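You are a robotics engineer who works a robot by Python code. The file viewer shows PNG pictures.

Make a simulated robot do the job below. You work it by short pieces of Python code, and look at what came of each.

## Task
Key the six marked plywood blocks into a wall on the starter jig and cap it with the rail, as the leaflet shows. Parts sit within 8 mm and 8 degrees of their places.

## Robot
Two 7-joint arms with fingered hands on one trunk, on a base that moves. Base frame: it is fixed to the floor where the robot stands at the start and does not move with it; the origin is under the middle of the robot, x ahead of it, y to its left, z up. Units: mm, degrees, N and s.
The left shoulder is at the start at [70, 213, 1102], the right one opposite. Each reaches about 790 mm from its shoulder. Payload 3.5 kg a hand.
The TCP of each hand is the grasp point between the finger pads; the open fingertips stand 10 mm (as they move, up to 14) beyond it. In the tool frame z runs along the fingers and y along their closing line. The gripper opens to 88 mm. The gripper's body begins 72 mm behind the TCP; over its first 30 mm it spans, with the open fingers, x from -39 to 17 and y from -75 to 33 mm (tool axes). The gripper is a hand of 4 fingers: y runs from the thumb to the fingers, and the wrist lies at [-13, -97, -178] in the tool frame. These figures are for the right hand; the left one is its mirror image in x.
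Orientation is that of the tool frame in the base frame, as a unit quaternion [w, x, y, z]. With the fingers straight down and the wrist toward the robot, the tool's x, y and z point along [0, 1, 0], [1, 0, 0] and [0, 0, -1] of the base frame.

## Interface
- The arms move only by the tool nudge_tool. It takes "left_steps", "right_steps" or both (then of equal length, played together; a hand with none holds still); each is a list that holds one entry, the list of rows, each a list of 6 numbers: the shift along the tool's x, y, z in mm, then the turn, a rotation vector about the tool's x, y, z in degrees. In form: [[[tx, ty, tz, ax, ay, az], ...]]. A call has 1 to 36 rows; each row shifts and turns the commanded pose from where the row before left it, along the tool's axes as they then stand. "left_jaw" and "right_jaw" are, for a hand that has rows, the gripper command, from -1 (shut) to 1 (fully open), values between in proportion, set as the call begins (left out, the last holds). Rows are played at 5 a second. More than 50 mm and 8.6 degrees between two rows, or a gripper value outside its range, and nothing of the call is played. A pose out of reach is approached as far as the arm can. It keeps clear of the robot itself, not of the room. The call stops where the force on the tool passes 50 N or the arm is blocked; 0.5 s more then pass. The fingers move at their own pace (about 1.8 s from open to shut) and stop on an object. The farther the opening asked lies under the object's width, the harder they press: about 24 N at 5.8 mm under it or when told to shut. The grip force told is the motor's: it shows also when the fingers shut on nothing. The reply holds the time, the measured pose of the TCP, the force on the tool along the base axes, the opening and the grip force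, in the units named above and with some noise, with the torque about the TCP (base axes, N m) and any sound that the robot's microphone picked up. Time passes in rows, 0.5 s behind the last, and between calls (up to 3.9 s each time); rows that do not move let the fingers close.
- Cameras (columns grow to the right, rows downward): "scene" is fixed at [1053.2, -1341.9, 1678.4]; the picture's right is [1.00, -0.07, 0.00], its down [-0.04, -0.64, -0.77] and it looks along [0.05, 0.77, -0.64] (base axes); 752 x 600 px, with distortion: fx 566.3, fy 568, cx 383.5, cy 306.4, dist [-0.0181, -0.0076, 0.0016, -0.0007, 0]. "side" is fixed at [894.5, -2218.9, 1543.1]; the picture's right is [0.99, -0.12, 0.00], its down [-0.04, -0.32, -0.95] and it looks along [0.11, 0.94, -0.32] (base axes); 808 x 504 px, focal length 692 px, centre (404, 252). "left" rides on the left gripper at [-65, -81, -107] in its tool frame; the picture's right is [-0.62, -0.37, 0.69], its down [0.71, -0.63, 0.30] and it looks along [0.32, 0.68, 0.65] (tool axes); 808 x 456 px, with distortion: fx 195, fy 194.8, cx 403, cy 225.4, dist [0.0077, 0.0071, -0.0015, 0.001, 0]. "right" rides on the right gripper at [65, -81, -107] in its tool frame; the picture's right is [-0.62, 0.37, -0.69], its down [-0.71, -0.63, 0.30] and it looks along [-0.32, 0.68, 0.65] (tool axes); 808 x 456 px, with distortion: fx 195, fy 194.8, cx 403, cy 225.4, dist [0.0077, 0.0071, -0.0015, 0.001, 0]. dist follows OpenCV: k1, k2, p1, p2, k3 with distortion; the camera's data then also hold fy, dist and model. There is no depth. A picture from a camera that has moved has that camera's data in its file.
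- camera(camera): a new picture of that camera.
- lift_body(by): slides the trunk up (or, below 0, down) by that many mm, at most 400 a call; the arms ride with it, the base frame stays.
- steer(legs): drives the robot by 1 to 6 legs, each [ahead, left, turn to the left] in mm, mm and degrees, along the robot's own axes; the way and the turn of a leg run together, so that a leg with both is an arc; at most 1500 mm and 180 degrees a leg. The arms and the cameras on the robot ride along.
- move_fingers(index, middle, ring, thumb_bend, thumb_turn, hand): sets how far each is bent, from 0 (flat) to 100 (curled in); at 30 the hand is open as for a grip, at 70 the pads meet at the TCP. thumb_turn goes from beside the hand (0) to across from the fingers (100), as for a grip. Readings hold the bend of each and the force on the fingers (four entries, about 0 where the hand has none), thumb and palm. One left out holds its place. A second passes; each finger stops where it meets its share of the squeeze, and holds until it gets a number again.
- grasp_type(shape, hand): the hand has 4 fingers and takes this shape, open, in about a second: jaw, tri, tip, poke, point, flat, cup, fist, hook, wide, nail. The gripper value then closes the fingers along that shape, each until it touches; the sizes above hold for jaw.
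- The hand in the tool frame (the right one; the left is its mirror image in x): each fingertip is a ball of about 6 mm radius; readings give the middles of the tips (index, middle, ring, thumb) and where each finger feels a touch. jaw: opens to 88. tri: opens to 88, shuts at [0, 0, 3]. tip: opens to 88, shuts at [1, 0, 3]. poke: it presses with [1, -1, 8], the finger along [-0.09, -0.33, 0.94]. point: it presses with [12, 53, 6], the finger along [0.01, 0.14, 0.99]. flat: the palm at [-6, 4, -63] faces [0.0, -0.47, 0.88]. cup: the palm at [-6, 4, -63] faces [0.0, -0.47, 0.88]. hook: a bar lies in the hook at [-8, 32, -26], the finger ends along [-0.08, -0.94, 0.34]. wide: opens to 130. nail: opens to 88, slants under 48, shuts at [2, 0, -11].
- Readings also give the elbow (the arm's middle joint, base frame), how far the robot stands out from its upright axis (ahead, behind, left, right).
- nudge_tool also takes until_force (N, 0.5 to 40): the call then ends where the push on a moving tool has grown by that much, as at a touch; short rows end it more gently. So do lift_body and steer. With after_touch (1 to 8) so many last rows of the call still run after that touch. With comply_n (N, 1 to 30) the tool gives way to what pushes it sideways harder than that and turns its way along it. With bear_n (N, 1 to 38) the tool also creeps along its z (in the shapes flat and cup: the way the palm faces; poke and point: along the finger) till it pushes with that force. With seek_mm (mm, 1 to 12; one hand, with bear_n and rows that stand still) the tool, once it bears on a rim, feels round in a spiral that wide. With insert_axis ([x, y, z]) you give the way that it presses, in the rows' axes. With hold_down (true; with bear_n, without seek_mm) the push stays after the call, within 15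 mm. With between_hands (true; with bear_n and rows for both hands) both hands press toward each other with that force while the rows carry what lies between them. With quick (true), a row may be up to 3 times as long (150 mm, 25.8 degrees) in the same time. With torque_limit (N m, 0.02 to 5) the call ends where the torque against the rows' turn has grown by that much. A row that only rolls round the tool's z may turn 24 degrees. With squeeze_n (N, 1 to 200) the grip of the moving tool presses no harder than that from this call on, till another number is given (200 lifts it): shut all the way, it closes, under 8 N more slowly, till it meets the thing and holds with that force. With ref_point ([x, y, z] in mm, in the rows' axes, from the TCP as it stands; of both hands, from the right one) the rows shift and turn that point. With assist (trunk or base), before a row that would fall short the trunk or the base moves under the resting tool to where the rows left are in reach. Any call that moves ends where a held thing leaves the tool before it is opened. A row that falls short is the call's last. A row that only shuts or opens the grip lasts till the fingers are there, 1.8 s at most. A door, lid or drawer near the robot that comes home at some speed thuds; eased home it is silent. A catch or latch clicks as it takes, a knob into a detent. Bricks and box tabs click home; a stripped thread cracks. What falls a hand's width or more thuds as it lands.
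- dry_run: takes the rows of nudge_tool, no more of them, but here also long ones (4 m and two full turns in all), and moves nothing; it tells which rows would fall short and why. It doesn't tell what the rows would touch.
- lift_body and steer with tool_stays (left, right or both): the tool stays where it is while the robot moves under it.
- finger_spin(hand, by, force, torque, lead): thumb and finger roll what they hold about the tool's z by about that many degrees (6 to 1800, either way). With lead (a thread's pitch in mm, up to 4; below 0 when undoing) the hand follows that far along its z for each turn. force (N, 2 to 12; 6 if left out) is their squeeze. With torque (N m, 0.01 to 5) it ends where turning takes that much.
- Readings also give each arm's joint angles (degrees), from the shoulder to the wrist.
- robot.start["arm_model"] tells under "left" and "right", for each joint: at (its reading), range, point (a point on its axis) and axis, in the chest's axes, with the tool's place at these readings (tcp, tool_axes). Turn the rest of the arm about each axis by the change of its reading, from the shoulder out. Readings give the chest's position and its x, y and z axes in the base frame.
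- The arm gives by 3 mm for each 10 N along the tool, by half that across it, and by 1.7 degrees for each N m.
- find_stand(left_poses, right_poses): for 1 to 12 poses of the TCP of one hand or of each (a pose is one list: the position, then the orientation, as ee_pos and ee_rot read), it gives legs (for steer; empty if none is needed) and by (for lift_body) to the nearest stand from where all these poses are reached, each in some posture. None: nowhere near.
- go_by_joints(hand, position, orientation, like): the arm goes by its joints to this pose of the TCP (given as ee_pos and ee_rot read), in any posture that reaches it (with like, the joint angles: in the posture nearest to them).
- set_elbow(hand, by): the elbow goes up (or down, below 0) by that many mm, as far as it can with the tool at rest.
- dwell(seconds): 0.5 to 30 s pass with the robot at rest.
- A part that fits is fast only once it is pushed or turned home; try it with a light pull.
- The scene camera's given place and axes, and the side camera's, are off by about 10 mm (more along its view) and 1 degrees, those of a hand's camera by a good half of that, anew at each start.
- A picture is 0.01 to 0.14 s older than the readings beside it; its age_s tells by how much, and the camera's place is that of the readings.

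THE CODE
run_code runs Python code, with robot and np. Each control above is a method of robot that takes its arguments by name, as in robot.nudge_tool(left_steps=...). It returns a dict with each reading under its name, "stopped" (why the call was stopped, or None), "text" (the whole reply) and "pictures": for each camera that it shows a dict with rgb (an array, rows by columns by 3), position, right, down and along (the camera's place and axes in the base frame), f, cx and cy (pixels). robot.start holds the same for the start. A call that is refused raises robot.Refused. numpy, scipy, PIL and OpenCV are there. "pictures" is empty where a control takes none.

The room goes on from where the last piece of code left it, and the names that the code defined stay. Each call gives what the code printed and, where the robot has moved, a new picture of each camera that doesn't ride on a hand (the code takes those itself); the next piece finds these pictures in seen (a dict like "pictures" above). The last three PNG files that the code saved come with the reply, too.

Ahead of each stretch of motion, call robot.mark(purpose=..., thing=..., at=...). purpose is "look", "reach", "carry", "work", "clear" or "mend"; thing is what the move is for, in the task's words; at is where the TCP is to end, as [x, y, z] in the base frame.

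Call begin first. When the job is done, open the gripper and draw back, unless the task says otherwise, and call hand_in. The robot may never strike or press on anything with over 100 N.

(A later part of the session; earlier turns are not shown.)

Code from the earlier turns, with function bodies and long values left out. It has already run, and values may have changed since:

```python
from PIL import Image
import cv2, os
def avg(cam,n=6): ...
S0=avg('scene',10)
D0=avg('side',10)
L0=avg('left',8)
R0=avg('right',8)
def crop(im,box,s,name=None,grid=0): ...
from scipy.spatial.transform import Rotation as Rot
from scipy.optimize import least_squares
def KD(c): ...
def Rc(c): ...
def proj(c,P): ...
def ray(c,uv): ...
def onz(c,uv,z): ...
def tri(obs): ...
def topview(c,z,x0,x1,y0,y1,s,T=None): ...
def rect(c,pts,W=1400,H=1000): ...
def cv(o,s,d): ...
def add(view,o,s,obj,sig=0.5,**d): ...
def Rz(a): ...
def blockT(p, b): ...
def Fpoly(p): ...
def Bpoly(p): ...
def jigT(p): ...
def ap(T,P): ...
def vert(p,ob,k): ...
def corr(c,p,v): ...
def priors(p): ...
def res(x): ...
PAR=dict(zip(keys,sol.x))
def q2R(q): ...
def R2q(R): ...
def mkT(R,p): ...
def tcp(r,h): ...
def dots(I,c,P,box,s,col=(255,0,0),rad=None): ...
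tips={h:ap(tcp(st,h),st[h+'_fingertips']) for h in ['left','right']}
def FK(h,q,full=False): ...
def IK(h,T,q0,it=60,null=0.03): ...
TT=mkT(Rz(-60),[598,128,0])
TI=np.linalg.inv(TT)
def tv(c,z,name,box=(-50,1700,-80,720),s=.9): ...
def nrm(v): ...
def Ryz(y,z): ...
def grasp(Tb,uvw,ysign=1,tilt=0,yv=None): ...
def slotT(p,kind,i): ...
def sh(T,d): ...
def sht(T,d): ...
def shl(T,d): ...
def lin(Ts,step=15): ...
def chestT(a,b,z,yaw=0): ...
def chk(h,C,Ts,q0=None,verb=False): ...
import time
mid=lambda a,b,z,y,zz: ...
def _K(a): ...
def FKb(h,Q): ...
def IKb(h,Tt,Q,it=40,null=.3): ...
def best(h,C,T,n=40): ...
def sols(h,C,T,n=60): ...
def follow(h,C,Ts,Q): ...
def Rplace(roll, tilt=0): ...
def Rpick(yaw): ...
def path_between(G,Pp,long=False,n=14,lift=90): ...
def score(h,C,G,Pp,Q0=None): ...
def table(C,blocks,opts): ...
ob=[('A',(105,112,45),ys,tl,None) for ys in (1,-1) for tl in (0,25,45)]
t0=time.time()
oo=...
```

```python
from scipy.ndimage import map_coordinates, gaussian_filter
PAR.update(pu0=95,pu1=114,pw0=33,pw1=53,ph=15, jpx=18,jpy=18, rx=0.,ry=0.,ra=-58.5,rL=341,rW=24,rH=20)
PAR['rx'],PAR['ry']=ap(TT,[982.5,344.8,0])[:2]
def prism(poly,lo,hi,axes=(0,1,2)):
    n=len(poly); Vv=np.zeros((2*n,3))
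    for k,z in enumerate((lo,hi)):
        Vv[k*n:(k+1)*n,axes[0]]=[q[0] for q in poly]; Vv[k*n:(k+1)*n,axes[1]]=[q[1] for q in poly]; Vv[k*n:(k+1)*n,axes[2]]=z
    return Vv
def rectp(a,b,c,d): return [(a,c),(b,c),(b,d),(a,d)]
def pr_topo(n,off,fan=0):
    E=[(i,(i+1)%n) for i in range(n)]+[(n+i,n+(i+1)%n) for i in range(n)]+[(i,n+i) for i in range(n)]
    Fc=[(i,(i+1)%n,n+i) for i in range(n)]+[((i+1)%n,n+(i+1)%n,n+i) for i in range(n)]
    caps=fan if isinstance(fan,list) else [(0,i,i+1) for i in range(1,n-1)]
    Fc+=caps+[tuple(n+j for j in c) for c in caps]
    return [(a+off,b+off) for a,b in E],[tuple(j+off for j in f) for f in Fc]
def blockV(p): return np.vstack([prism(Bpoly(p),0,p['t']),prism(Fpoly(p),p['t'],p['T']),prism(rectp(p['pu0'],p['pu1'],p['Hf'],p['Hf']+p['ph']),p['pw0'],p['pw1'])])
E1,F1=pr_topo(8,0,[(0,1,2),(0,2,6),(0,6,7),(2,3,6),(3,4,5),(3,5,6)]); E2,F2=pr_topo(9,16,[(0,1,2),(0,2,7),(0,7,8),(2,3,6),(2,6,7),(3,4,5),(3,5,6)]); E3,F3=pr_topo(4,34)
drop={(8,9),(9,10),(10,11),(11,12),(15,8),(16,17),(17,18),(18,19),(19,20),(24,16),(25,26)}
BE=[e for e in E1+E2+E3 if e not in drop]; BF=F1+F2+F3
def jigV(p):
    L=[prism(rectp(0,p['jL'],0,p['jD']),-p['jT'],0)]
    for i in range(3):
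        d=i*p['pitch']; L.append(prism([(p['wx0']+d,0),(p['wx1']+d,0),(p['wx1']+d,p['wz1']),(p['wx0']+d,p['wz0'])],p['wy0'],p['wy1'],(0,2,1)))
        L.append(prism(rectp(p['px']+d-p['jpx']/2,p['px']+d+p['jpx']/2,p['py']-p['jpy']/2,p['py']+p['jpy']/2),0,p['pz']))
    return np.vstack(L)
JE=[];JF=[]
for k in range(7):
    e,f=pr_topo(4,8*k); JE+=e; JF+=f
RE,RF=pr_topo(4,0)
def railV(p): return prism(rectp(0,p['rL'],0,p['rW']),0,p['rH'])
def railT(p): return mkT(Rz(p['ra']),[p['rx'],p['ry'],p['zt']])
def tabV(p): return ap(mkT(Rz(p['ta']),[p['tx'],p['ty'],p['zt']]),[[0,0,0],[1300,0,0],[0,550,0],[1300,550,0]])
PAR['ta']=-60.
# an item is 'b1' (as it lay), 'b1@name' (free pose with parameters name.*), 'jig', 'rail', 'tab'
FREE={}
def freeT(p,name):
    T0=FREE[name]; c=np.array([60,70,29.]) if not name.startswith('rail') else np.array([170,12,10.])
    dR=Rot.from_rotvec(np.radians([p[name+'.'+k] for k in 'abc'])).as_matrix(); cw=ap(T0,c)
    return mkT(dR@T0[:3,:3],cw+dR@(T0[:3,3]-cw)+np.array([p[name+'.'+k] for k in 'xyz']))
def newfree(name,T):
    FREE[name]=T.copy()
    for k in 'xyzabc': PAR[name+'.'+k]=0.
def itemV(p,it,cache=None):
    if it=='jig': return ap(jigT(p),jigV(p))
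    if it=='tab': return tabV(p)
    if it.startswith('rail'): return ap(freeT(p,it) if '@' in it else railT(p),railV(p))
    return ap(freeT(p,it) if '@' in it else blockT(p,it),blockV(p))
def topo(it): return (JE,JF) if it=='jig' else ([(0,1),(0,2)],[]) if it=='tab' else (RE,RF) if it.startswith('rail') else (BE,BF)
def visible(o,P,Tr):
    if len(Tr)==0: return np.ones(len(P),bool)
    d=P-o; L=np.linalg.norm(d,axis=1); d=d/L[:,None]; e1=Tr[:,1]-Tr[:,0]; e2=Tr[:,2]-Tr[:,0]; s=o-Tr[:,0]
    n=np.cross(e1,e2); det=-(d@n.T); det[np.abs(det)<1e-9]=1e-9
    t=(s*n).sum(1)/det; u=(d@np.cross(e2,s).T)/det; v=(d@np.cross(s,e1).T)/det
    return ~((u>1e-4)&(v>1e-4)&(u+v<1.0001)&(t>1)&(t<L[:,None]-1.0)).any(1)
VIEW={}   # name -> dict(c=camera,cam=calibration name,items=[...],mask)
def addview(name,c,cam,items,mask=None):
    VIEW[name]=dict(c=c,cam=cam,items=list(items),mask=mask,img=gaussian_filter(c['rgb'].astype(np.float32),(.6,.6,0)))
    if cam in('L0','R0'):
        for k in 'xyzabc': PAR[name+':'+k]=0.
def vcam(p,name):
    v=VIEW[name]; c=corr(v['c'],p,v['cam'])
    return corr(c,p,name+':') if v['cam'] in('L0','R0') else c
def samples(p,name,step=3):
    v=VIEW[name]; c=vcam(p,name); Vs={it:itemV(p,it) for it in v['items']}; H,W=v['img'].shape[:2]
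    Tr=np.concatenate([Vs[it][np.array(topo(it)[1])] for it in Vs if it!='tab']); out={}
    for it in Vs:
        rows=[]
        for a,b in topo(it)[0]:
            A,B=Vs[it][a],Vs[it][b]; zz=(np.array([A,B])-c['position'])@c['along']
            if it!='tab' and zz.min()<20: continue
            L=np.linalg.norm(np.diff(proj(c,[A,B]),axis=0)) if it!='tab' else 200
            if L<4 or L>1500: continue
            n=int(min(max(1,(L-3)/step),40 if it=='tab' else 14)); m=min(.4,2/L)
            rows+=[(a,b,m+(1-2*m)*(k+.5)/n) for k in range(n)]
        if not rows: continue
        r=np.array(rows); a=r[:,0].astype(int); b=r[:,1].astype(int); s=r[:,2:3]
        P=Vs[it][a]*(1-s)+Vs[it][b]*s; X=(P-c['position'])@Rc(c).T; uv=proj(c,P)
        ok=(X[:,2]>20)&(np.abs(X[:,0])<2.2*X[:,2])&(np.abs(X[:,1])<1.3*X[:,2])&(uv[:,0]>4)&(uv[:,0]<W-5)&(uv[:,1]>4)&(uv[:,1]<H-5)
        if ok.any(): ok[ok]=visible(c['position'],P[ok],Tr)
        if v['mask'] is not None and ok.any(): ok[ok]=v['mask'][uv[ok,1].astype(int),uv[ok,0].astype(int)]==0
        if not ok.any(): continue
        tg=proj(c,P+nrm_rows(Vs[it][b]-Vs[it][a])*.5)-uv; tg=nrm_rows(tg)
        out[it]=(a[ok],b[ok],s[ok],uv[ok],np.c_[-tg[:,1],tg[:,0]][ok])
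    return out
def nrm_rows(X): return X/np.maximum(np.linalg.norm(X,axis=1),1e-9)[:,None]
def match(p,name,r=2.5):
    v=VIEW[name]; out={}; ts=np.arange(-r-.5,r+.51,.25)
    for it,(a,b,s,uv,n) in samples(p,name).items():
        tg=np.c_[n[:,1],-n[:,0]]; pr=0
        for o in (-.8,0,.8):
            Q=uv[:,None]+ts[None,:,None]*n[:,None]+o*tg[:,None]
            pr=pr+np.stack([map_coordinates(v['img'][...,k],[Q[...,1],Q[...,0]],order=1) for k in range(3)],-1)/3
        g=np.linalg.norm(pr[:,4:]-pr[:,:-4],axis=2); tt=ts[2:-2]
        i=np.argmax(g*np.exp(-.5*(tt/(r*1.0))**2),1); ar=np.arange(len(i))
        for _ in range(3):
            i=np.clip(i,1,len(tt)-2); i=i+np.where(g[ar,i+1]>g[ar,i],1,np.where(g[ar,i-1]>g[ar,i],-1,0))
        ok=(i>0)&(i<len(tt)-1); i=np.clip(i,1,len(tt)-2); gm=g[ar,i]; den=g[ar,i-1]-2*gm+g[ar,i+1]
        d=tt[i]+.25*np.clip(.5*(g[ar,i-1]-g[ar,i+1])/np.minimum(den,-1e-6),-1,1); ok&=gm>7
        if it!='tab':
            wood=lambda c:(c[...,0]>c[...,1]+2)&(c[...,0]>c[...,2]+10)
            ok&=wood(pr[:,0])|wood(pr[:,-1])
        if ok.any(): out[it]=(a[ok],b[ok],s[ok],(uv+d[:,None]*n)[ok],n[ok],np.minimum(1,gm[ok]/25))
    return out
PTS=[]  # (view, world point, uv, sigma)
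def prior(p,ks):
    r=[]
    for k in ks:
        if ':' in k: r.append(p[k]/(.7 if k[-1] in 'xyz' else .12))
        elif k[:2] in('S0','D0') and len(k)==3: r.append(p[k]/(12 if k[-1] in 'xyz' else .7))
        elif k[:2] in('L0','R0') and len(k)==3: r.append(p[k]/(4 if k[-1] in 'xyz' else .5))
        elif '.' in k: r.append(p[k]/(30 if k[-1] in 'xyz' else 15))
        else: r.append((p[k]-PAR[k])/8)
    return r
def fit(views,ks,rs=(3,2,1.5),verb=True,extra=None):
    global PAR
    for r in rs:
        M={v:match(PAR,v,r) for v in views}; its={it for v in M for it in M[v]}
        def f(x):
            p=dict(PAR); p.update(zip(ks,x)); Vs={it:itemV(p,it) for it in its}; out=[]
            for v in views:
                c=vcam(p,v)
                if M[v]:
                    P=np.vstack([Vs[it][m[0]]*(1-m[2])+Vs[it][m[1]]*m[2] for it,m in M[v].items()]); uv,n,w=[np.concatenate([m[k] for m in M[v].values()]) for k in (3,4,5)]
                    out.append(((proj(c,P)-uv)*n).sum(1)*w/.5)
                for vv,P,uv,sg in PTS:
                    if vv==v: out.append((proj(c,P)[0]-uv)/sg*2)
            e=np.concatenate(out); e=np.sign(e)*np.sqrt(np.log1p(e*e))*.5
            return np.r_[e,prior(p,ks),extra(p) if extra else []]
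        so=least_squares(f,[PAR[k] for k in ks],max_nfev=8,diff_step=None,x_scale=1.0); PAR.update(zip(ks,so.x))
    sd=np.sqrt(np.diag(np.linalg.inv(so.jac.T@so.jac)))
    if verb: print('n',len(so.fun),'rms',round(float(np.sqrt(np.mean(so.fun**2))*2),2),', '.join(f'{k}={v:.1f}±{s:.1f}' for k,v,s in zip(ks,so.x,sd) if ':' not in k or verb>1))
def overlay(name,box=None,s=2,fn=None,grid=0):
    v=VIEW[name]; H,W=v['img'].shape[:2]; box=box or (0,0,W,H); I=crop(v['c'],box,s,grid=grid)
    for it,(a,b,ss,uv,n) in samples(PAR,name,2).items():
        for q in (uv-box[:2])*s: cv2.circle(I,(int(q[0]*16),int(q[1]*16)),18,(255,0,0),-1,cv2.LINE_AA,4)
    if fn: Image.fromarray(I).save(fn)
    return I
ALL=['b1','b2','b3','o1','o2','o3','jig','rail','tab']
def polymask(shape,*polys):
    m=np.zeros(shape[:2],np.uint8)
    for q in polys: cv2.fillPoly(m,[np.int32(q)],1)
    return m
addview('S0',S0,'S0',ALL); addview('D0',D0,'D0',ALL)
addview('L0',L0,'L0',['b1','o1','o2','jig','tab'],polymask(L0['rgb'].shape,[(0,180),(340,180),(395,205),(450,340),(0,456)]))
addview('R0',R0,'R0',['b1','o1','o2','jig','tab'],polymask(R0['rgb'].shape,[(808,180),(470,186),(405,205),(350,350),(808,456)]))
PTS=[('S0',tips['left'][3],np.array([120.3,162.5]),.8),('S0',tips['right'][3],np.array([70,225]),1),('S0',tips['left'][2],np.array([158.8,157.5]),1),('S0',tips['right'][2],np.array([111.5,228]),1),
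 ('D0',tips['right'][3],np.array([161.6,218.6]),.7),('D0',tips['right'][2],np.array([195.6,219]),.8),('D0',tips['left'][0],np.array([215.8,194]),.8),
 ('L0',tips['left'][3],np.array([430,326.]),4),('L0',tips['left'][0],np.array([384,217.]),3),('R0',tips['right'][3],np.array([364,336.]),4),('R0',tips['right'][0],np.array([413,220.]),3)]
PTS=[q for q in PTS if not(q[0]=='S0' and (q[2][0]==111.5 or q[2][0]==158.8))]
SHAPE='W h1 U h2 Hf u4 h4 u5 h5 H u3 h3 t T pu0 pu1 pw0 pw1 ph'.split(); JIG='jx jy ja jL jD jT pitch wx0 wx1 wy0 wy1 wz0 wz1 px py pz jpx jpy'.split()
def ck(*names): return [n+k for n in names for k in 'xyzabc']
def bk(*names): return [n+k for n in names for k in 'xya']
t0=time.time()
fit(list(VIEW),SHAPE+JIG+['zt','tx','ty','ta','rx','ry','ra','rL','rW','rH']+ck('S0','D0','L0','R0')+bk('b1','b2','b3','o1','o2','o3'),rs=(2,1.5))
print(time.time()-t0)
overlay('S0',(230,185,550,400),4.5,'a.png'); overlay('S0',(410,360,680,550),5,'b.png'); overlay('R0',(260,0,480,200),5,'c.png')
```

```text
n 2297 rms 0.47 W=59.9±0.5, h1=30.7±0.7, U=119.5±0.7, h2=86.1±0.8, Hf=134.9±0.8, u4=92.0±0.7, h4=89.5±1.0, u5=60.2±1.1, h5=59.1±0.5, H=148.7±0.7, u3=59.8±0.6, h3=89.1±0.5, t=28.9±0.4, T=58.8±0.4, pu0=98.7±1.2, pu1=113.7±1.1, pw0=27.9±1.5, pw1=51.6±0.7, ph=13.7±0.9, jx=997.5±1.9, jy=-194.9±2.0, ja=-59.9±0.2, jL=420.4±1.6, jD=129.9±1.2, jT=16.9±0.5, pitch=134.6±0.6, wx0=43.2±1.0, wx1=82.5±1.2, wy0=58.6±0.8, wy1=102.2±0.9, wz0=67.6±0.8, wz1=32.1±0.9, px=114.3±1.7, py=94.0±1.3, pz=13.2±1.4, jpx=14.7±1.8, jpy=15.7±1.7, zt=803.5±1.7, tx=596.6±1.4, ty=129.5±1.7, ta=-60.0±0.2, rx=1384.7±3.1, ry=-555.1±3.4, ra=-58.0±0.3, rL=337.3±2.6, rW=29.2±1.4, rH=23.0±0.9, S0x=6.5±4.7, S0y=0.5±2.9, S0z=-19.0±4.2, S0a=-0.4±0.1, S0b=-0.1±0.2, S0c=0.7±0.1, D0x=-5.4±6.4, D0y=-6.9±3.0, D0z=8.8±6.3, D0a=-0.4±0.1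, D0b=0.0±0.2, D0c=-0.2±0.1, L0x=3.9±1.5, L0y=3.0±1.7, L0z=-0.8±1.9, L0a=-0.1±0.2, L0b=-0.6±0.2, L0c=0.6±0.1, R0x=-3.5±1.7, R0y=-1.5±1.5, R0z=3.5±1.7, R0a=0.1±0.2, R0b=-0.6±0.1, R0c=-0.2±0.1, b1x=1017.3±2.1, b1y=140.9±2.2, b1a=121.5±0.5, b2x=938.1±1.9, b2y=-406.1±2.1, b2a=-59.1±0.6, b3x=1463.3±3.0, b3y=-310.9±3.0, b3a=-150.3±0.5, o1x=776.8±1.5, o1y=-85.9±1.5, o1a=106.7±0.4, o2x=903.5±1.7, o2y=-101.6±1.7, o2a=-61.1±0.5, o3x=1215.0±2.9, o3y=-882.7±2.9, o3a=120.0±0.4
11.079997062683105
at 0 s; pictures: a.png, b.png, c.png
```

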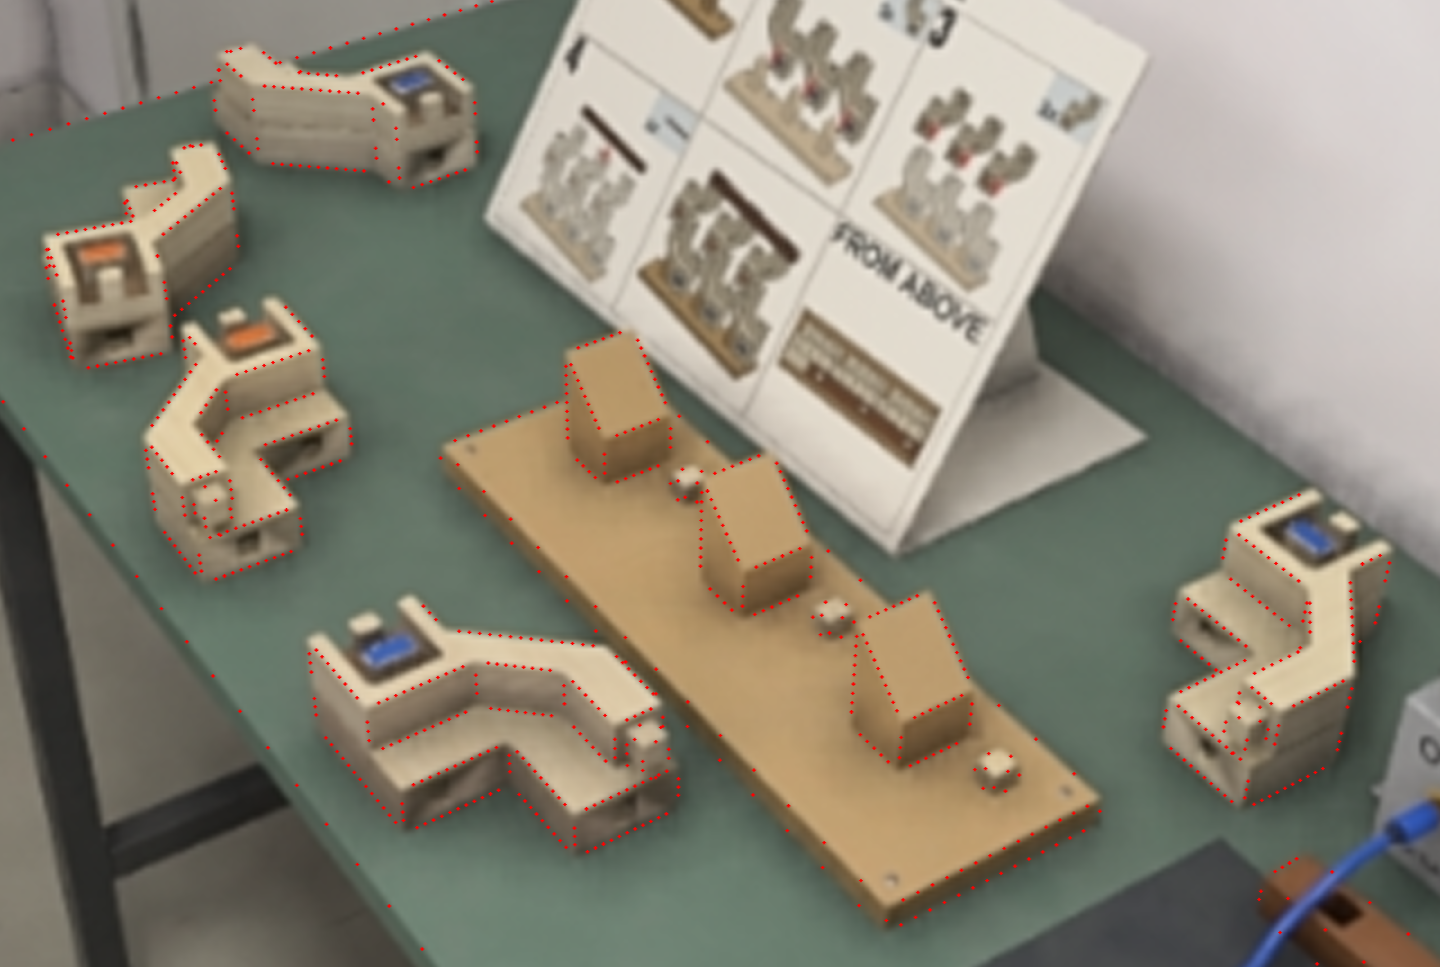

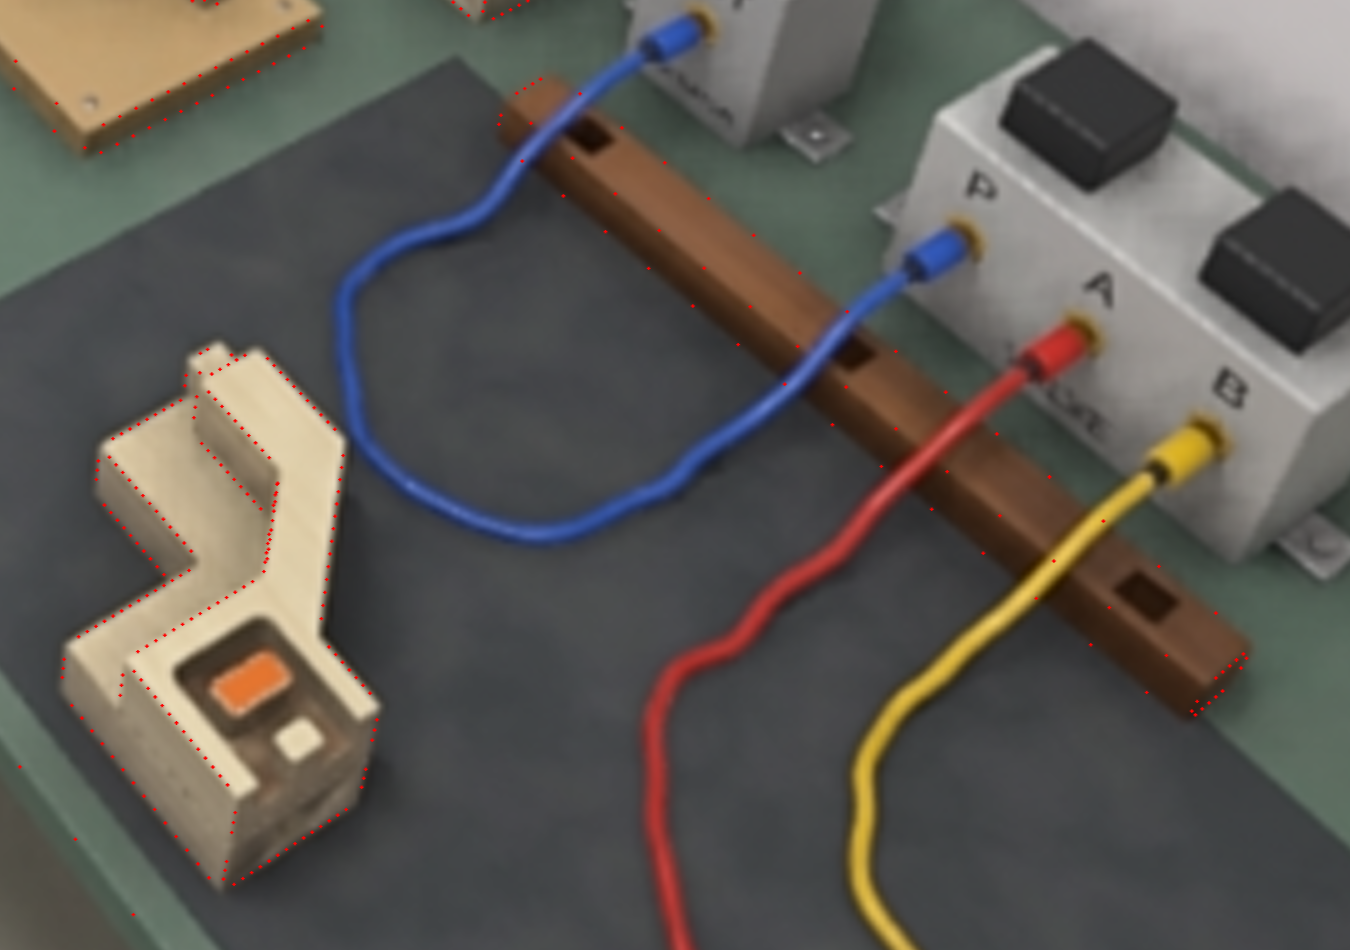

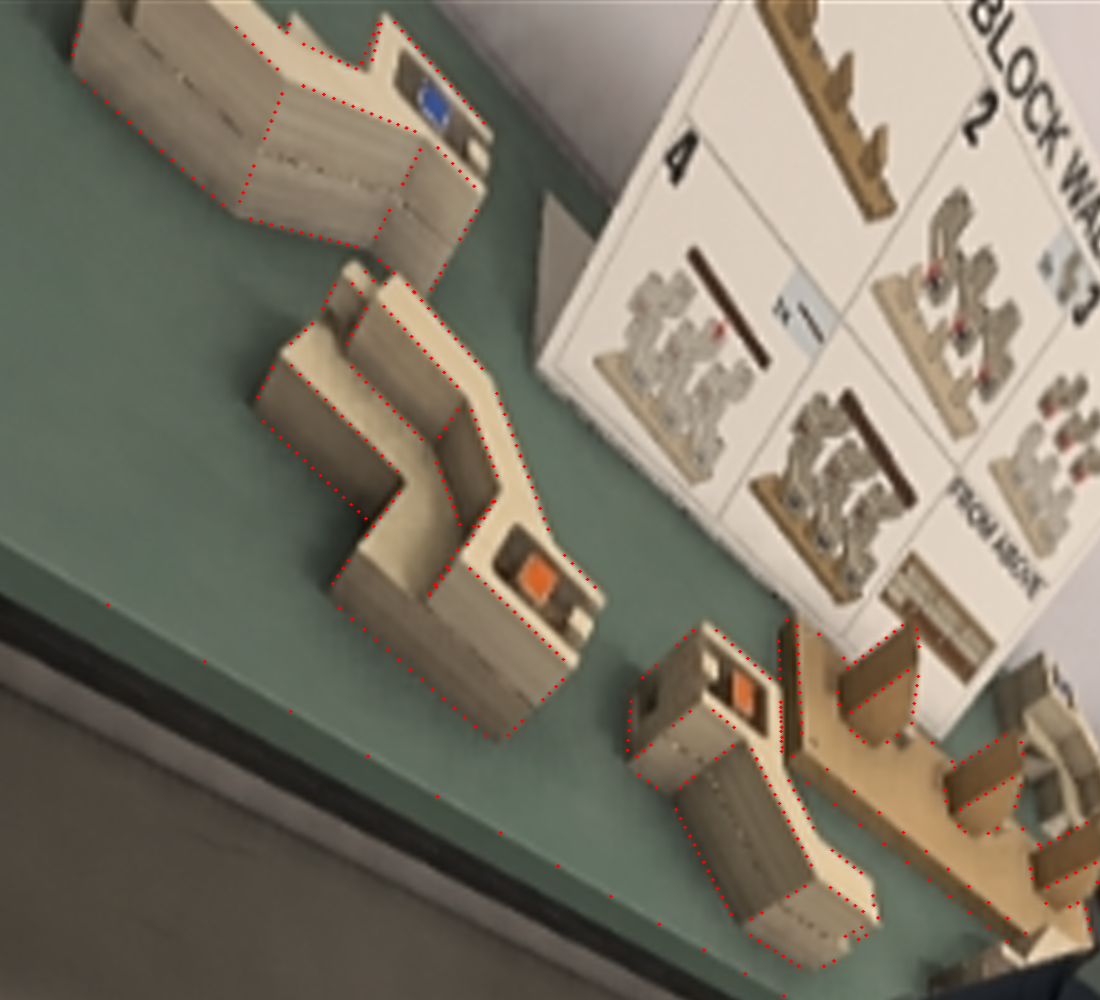

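```python
from scipy.interpolate import PchipInterpolator, CubicSpline
from scipy.spatial import cKDTree
PAR.update(pu0=97.5,pu1=112.5,pw0=37,pw1=52,ph=14.5)
def inv(T): return np.linalg.inv(T)
def ang(A,B): return float(np.degrees(Rot.from_matrix(A[:3,:3].T@B[:3,:3]).magnitude()))
def rows_of(T0,Ts):
    out=[]; A=T0
    for B in Ts:
        out.append([float(x) for x in np.r_[A[:3,:3].T@(B[:3,3]-A[:3,3]),np.degrees(Rot.from_matrix(A[:3,:3].T@B[:3,:3]).as_rotvec())]]); A=B
    return out
def curve(keys,n=None,vmax=42,wmax=7.5,ease=True):
    """smooth path through key poses -> list of poses, one for each row"""
    d=[max(np.linalg.norm(B[:3,3]-A[:3,3])/vmax,ang(A,B)/wmax,.05) for A,B in zip(keys[:-1],keys[1:])]; s=np.r_[0,np.cumsum(d)]
    qs=np.array([Rot.from_matrix(T[:3,:3]).as_quat() for T in keys])
    for i in range(1,len(qs)):
        if qs[i]@qs[i-1]<0: qs[i]*=-1
    fp=PchipInterpolator(s,np.array([ap(TI,T[:3,3]) for T in keys])); fq=PchipInterpolator(s,qs)
    ss=np.linspace(0,s[-1],600); P=ap(TT,fp(ss)); Rq=Rot.from_quat(fq(ss))
    ds=np.maximum(np.linalg.norm(np.diff(P,axis=0),axis=1)/vmax,np.degrees((Rq[:-1].inv()*Rq[1:]).magnitude())/wmax); L=np.r_[0,np.cumsum(ds)]
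    n=n or int(np.ceil(L[-1]+(1.5 if ease else 0))); w=np.ones(n)
    if ease and n>=4: w[0]=.5; w[-1]=.35; w[-2]=.75
    si=np.interp(np.cumsum(w)/w.sum()*L[-1],L,ss)
    return [mkT(Rot.from_quat(fq(x)).as_matrix(),ap(TT,fp(x))) for x in si]
def hand_spheres(h,op):
    yt=op/2+6; S=[(0,-yt,2,6.5),(0,-(yt*2+50)/3,-17,8),(0,-(yt+100)/3,-38,10),(0,-48,-62,14)]
    for x in (5,-9,-23): S+=[(x,yt,3 if x>-20 else 0,6.5),(x,.7*yt+14,-14,7.5),(x*1.1,.35*yt+25,-32,8.5),(x*1.15,.17*yt+20,-48,9),(x*1.2,16,-64,11)]
    S+=[(-11,0,-88,27),(-11,-45,-110,31),(-13,-70,-140,42),(-13,-97,-178,42),(65,-81,-107,12),(70,-92,-118,22),(35,-85,-135,15)]
    S=np.array(S,float)
    if h=='left': S[:,0]*=-1
    return S
def surf(Vv,Fc,step=5):
    out=[]
    for f in Fc:
        a,b,c=Vv[list(f)]; n=int(max(np.linalg.norm(b-a),np.linalg.norm(c-a),np.linalg.norm(c-b))/step)+1
        i,j=np.meshgrid(np.arange(n+1),np.arange(n+1)); m=i+j<=n; out.append(a+np.outer(i[m]/n,b-a)+np.outer(j[m]/n,c-a))
    P=np.vstack(out); return P[np.unique(np.round(P/(step*.6)).astype(int),axis=0,return_index=True)[1]]
def boxpts(a0,a1,b0,b1,z0,z1): return ap(TT,surf(prism(rectp(a0,a1,b0,b1),z0,z1),RF,6))
STATIC={'leaflet':ap(TT,surf(np.array([[268,337,805],[682,355,805],[682,503,1068],[267,485,1068.]]),[(0,1,2),(0,2,3)],8)),
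 'regul':np.vstack([boxpts(984,1053,416,490,804,902),boxpts(996,1042,398,472,902,967)]),'valve':np.vstack([boxpts(1126,1294,416,490,804,899),boxpts(1140,1280,430,480,899,925)]),
 'green':boxpts(1388,1540,416,490,804,960),'roomwall':ap(TT,surf(np.array([[-200,600,800],[1500,600,800],[1500,600,1400],[-200,600,1400.]]),[(0,1,2),(0,2,3)],15))}
WORLD={b:blockT(PAR,b) for b in ['b1','b2','b3','o1','o2','o3']}; WORLD['rail']=railT(PAR)
def localpts(n,step=4): return surf(railV(PAR),RF,step) if n=='rail' else surf(blockV(PAR),BF,step)
def trees(skip=(),over={}):
    D={k:v for k,v in STATIC.items() if k not in skip}; D['jig']=surf(itemV(PAR,'jig'),JF,4)
    for k,T in {**WORLD,**over}.items():
        if k not in skip: D[k]=ap(T,localpts(k))
    return {k:cKDTree(v) for k,v in D.items()}
def clearance(h,Ts,op=88,held=None,skip=(),over={},thr=25):
    tr=trees(tuple(skip)+((held[0],) if held else ()),over); S=hand_spheres(h,op); res={}
    hp=ap(held[1],localpts(held[0],8)) if held else None
    for i,T in enumerate(Ts):
        C=ap(T,S[:,:3]); c={('hand',k):(t.query(C)[0]-S[:,3]) for k,t in tr.items()}; c['hand','table']=C[:,2]-S[:,3]-PAR['zt']
        if held:
            Hh=ap(T,hp); c.update({('held',k):t.query(Hh,distance_upper_bound=60)[0] for k,t in tr.items()}); c['held','table']=Hh[:,2]-PAR['zt']
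        for k,d in c.items():
            if d.min()<thr: res.setdefault(k,[]).append(f'{i}:{d.min():.0f}'+(f'(s{d.argmin()})' if k[0]=='hand' else ''))
    for k,v in res.items(): print('  ',k,' '.join(v))
def chest(r): 
    u,s,v=np.linalg.svd(np.array(r['chest axes']).T); return mkT(u@v,r['chest position'])
RD=robot.start
def dry(h,keys,C=None):
    Cn=chest(RD); M=np.eye(4) if C is None else Cn@inv(C)
    r=robot.dry_run(**{h+'_steps':[rows_of(tcp(RD,h),[M@T for T in keys])]}); return r
t0=time.time()
for tl in (35,45):
  for s in [(680,-300,1200),(680,-300,1102),(750,-300,1150),(750,-260,1200),(750,-340,1102),(680,-340,1150),(820,-300,1200)]:
    C=chestT(*s); o=[]
    for nm,i in (('b2',1),('b3',2)):
        uvw=(105,108,45); o.append(round(score('right',C,grasp(blockT(PAR,nm),uvw,1,tl),grasp(slotT(PAR,'b',i),uvw,1,tl))[0]))
    print(tl,s,o)
print(time.time()-t0)
```

```text
35 (680, -300, 1200) [19, 5]
35 (680, -300, 1102) [13, 17]
35 (750, -300, 1150) [21, 19]
35 (750, -260, 1200) [17, 10]
35 (750, -340, 1102) [27, -99]
35 (680, -340, 1150) [24, -99]
35 (820, -300, 1200) [20, -99]
45 (680, -300, 1200) [22, 28]
45 (680, -300, 1102) [14, 26]
45 (750, -300, 1150) [21, 26]
45 (750, -260, 1200) [18, 24]
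45 (750, -340, 1102) [26, 14]
45 (680, -340, 1150) [26, -12]
45 (820, -300, 1200) [21, -99]
8.1245858669281
at 0 s; pictures: none, as the robot has not moved
```

```python
uvw=(105,108,45)
def plan_keys(nm,i,ys,tl,uvw):
    G=grasp(blockT(PAR,nm),uvw,ys,tl); Pp=grasp(slotT(PAR,nm[0],i),uvw,ys,tl); return G,Pp
G2,P2=plan_keys('b2',1,1,45,uvw); G3,P3=plan_keys('b3',2,1,45,uvw)
def between(A,B,s,long=False,dz=0):
    rv=Rot.from_matrix(B[:3,:3]@A[:3,:3].T).as_rotvec()
    if long: rv=rv*(1-2*np.pi/np.linalg.norm(rv))
    return mkT(Rot.from_rotvec(rv*s).as_matrix()@A[:3,:3],A[:3,3]*(1-s)+B[:3,3]*s+[0,0,dz])
def roll(T,a): return T@mkT(Rz(a),[0,0,0])
for z in (1102,1170):
    C=chestT(710,-305,z)
    k2=[shl(G2,(0,0,-70)),G2,sh(G2,(0,0,40)),between(G2,P2,.5,dz=90),sh(P2,(0,0,50)),P2,shl(P2,(0,0,-70))]
    pre3=shl(G3,(0,0,-70)); k3=[sht(roll(pre3,-90),(50,-60,60)),pre3,G3,sh(G3,(0,0,50)),sht(roll(G3,-90),(0,-120,170)),sh(P3,(0,0,60)),P3]
    r=dry('right',k2+k3,C); print(z,r['text'])
print(r.keys())
```

```text
1102 every row is in reach
right fingertips at the last pose, as now bent (base frame): [[553.0, -29.0, 923.0], [563.0, -28.0, 932.0], [571.0, -28.0, 944.0], [556.0, -128.0, 927.0]]
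1170 every row is in reach
right fingertips at the last pose, as now bent (base frame): [[552.0, -29.0, 855.0], [563.0, -28.0, 864.0], [571.0, -28.0, 876.0], [556.0, -128.0, 859.0]]
dict_keys(['stopped', 'text', 'every row is in reach', 'right fingertips at the last pose, as now bent (base frame)', 'pictures'])
at 0 s; pictures: scene, side
```

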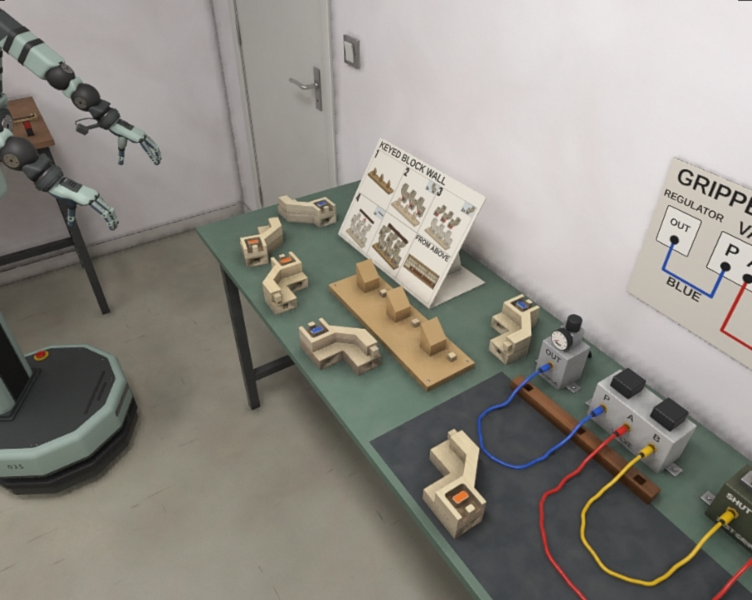

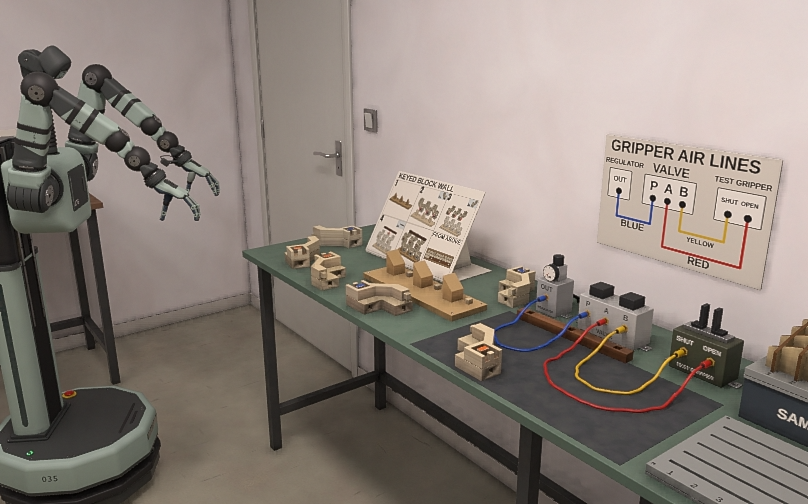

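```python
print('shelf foot',onz(R0,(558,440),0),onz(R0,(580,455),0))
def leg_to(a,b,yaw=0):
    x,y,hd=RD['robot x, y, heading']; C=chestT(a,b,0,yaw); th=(30+yaw-hd); d=Rz(-hd)[:2,:2]@(C[:2,3]-[x,y])
    t=np.radians(th); k=1 if abs(t)<1e-6 else (t/2)/np.sin(t/2); d=Rz(-th/2)[:2,:2]@d*k
    return [float(d[0]),float(d[1]),float(th)]
def show(r,h=None):
    global RD
    RD=r; s=f"t={r.get('clock')} stopped={r['stopped']}"
    for k in ([h] if h else ['left','right']):
        s+=f"\n {k}: tab {ap(TI,r[k+'_ee_pos'])} F {r[k+'_force']} Tq {r[k+'_torque']} w {r[k+'_grip_width']} gf {r[k+'_gripper_force']} ff {r[k+'_finger forces']} q {np.round(r[k+'_joint angles']).astype(int)}"
    known={'stopped','text','pictures','clock','robot x, y, heading','stands out','chest position','chest axes','trunk travel left (down, up)'}|{k+'_'+x for k in('left','right') for x in ['ee_pos','ee_rot','force','torque','grip_width','gripper_force','shape','bend','finger forces','fingertips','joint angles','elbow']}
    ex={k:v for k,v in r.items() if k not in known}
    print(s,ex if ex else ''); return r
leg=leg_to(710,-305); print(leg)
robot.mark(purpose='reach',thing='blue-marked block in front of the jig',at=[float(x) for x in G2[:3,3]])
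r=show(robot.steer(legs=[leg])); print(r['robot x, y, heading'],ap(TI,r['chest position']),list(r['pictures']))
L1=avg('left',4); R1=avg('right',4)
Image.fromarray(np.vstack([L1['rgb'],R1['rgb']])).save('a.png')
```

```text
shelf foot [ 1121.2 -4045.1     0. ] [ 1205.6 -4841.7     0. ]
[505.3978247716301, -802.0982804172364, 29.9]
t=5.4 stopped=None
 left: tab [555.2 165.2 999.4] F [-0.5, 0.6, -0.1] Tq [0.0, 0.0, 0.02] w 87.4 gf 0.0 ff [0.0, 0.0, 0.1, 0.0, 0.1, 0.0] q [167   0  11 127   8  -4   6]
 right: tab [ 905.   158.8 1010.6] F [-0.7, -0.8, 0.4] Tq [0.02, 0.0, 0.01] w 87.5 gf 0.0 ff [0.1, 0.0, 0.0, 0.1, 0.1, 0.0] q [170   6   8 128  10  -5   0] 
[689.4, -640.0, 30.2] [ 713.3 -305.  1101.1] []
at 5 s; pictures: scene, side, a.png
```

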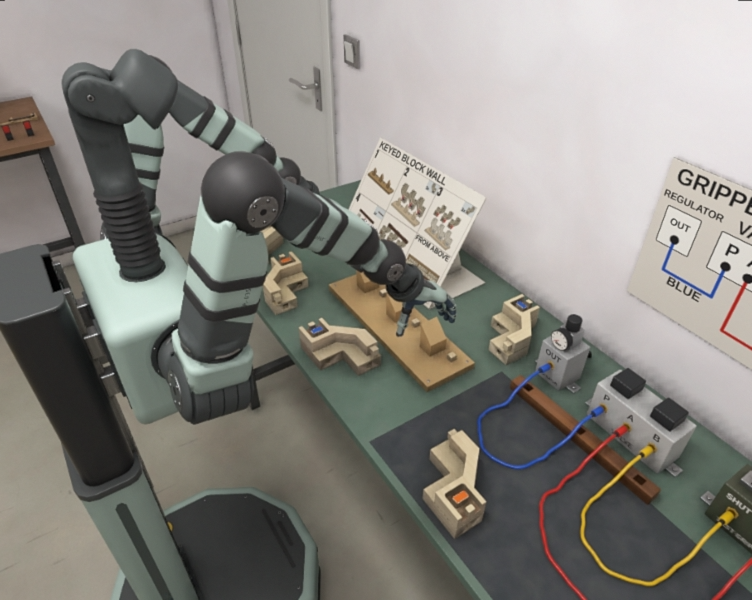

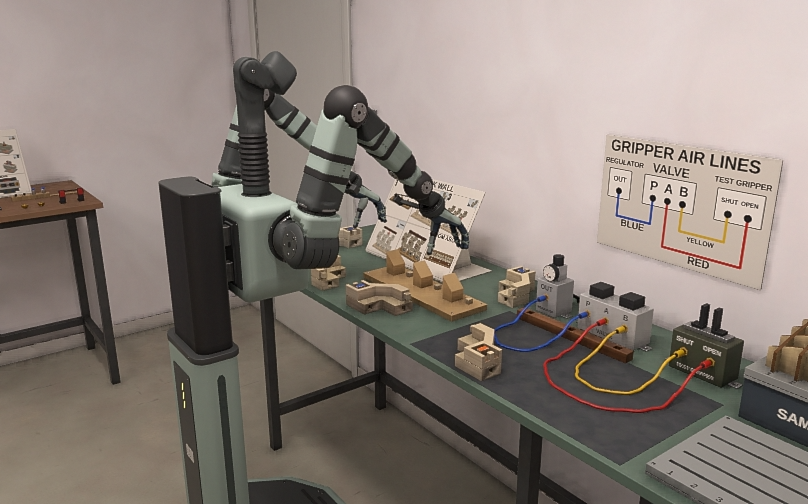

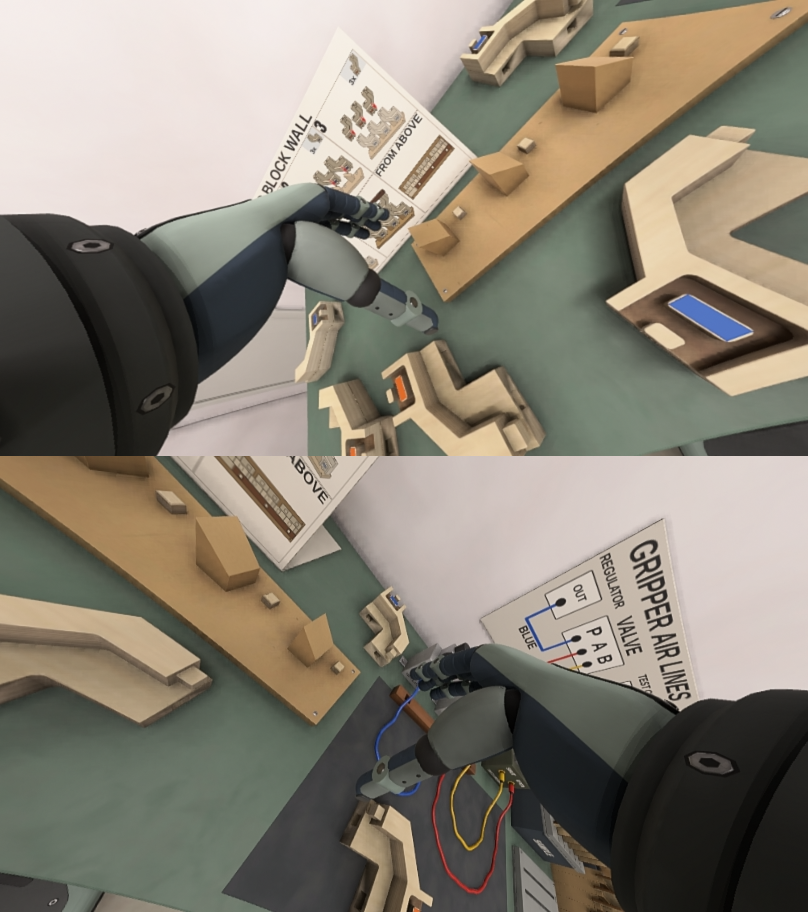

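```python
HM={'left':polymask((456,808),[(0,208),(135,222),(255,192),(315,178),(365,195),(395,208),(390,240),(385,268),(420,292),(445,325),(432,342),(395,330),(300,290),(260,350),(200,390),(165,456),(0,456)]),
    'right':polymask((456,808),[(808,228),(675,244),(545,200),(482,183),(440,195),(404,210),(412,245),(412,282),(375,292),(350,325),(355,350),(400,340),(505,300),(545,365),(605,410),(625,456),(808,456)])}
addview('L1',L1,'L0',['b1','b2','b3','o1','o2','jig'],HM['left']); addview('R1',R1,'R0',['b2','b3','o3','jig','rail'],HM['right'])
def tipsobs(v,h,r):
    tp=ap(tcp(r,h),robot.start[h+'_fingertips'])
ks=SHAPE+JIG+['zt','tx','ty','ta','rx','ry','ra','rL','rW','rH']+ck('S0','D0','L0','R0','L0:','R0:','L1:','R1:')+bk('b1','b2','b3','o1','o2','o3')
fit(['L1','R1'],ck('L1:','R1:','L0','R0'),rs=(6,4),verb=False)
fit(list(VIEW),ks,rs=(3,2,1.5),verb=2)
overlay('L1',(280,0,808,456),2.6,'a.png'); overlay('R1',(0,0,480,456),2.6,'b.png')
# leaflet, rectified from the left hand camera
Lf=np.array([[267,485,1066],[682,503,1066],[686,355,806],[270,337,806.]]); Lw=ap(TT,Lf)
gx,gy=np.meshgrid(np.linspace(0,1,1400),np.linspace(0,1,1000)); Pq=Lw[0]+gx.reshape(-1,1)*(Lw[1]-Lw[0])+gy.reshape(-1,1)*(Lw[3]-Lw[0])
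uv=proj(vcam(PAR,'L1'),Pq).astype(np.float32); Image.fromarray(cv2.remap(L1['rgb'],uv[:,0].reshape(gx.shape),uv[:,1].reshape(gx.shape),cv2.INTER_LANCZOS4)).save('c.png')
```

```text
n 4132 rms 0.47 W=59.9±0.2, h1=30.6±0.4, U=119.7±0.3, h2=86.1±0.4, Hf=134.8±0.4, u4=92.4±0.3, h4=88.9±0.4, u5=60.1±0.4, h5=58.8±0.3, H=148.7±0.4, u3=60.0±0.3, h3=88.9±0.3, t=28.6±0.3, T=58.5±0.2, pu0=99.0±0.4, pu1=113.7±0.4, pw0=36.5±0.8, pw1=51.4±0.4, ph=14.0±0.2, jx=999.4±1.1, jy=-193.6±1.2, ja=-59.8±0.1, jL=419.4±0.9, jD=129.7±0.6, jT=16.7±0.3, pitch=134.8±0.3, wx0=42.9±0.6, wx1=81.5±0.6, wy0=58.1±0.3, wy1=101.8±0.4, wz0=67.9±0.3, wz1=32.5±0.4, px=112.8±0.6, py=94.2±0.4, pz=12.7±0.4, jpx=14.9±0.4, jpy=15.3±0.5, zt=804.0±1.4, tx=595.9±1.1, ty=130.1±1.3, ta=-59.8±0.1, rx=1386.7±1.9, ry=-552.0±1.8, ra=-57.8±0.3, rL=338.5±1.5, rW=29.3±1.3, rH=23.0±0.8, S0x=8.8±2.7, S0y=-1.4±2.0, S0z=-19.8±2.7, S0a=-0.4±0.1, S0b=-0.1±0.1, S0c=0.8±0.1, D0x=-0.9±4.2, D0y=-8.0±2.7, D0z=7.4±4.1, D0a=-0.4±0.1, D0b=0.1±0.1, D0c=-0.1±0.1, L0x=3.9±1.2, L0y=3.5±1.3, L0z=-1.1±1.4, L0a=-0.0±0.1, L0b=-0.5±0.1, L0c=0.7±0.1, R0x=-4.1±1.4, R0y=-1.5±1.3, R0z=2.6±1.4, R0a=-0.0±0.1, R0b=-0.6±0.1, R0c=-0.1±0.1, L0:x=0.1±0.6, L0:y=0.2±0.6, L0:z=-0.0±0.6, L0:a=0.0±0.1, L0:b=0.0±0.1, L0:c=0.0±0.1, R0:x=0.0±0.6, R0:y=-0.1±0.6, R0:z=0.2±0.6, R0:a=0.0±0.1, R0:b=-0.1±0.1, R0:c=-0.1±0.1, L1:x=0.0±0.6, L1:y=-0.1±0.6, L1:z=-0.0±0.6, L1:a=-0.0±0.1, L1:b=-0.0±0.1, L1:c=-0.0±0.1, R1:x=-0.1±0.6, R1:y=0.0±0.6, R1:z=-0.1±0.6, R1:a=-0.0±0.1, R1:b=0.0±0.1, R1:c=0.1±0.1, b1x=1017.3±1.2, b1y=142.9±1.3, b1a=121.7±0.4, b2x=938.7±1.2, b2y=-405.0±1.3, b2a=-58.8±0.2, b3x=1465.0±1.6, b3y=-307.4±1.4, b3a=-150.1±0.3, o1x=776.7±1.1, o1y=-84.5±1.1, o1a=106.8±0.2, o2x=903.6±1.1, o2y=-100.3±1.2, o2a=-60.9±0.2, o3x=1217.7±1.8, o3y=-880.9±1.7, o3a=120.1±0.2
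at 5 s; pictures: a.png, b.png, c.png
```

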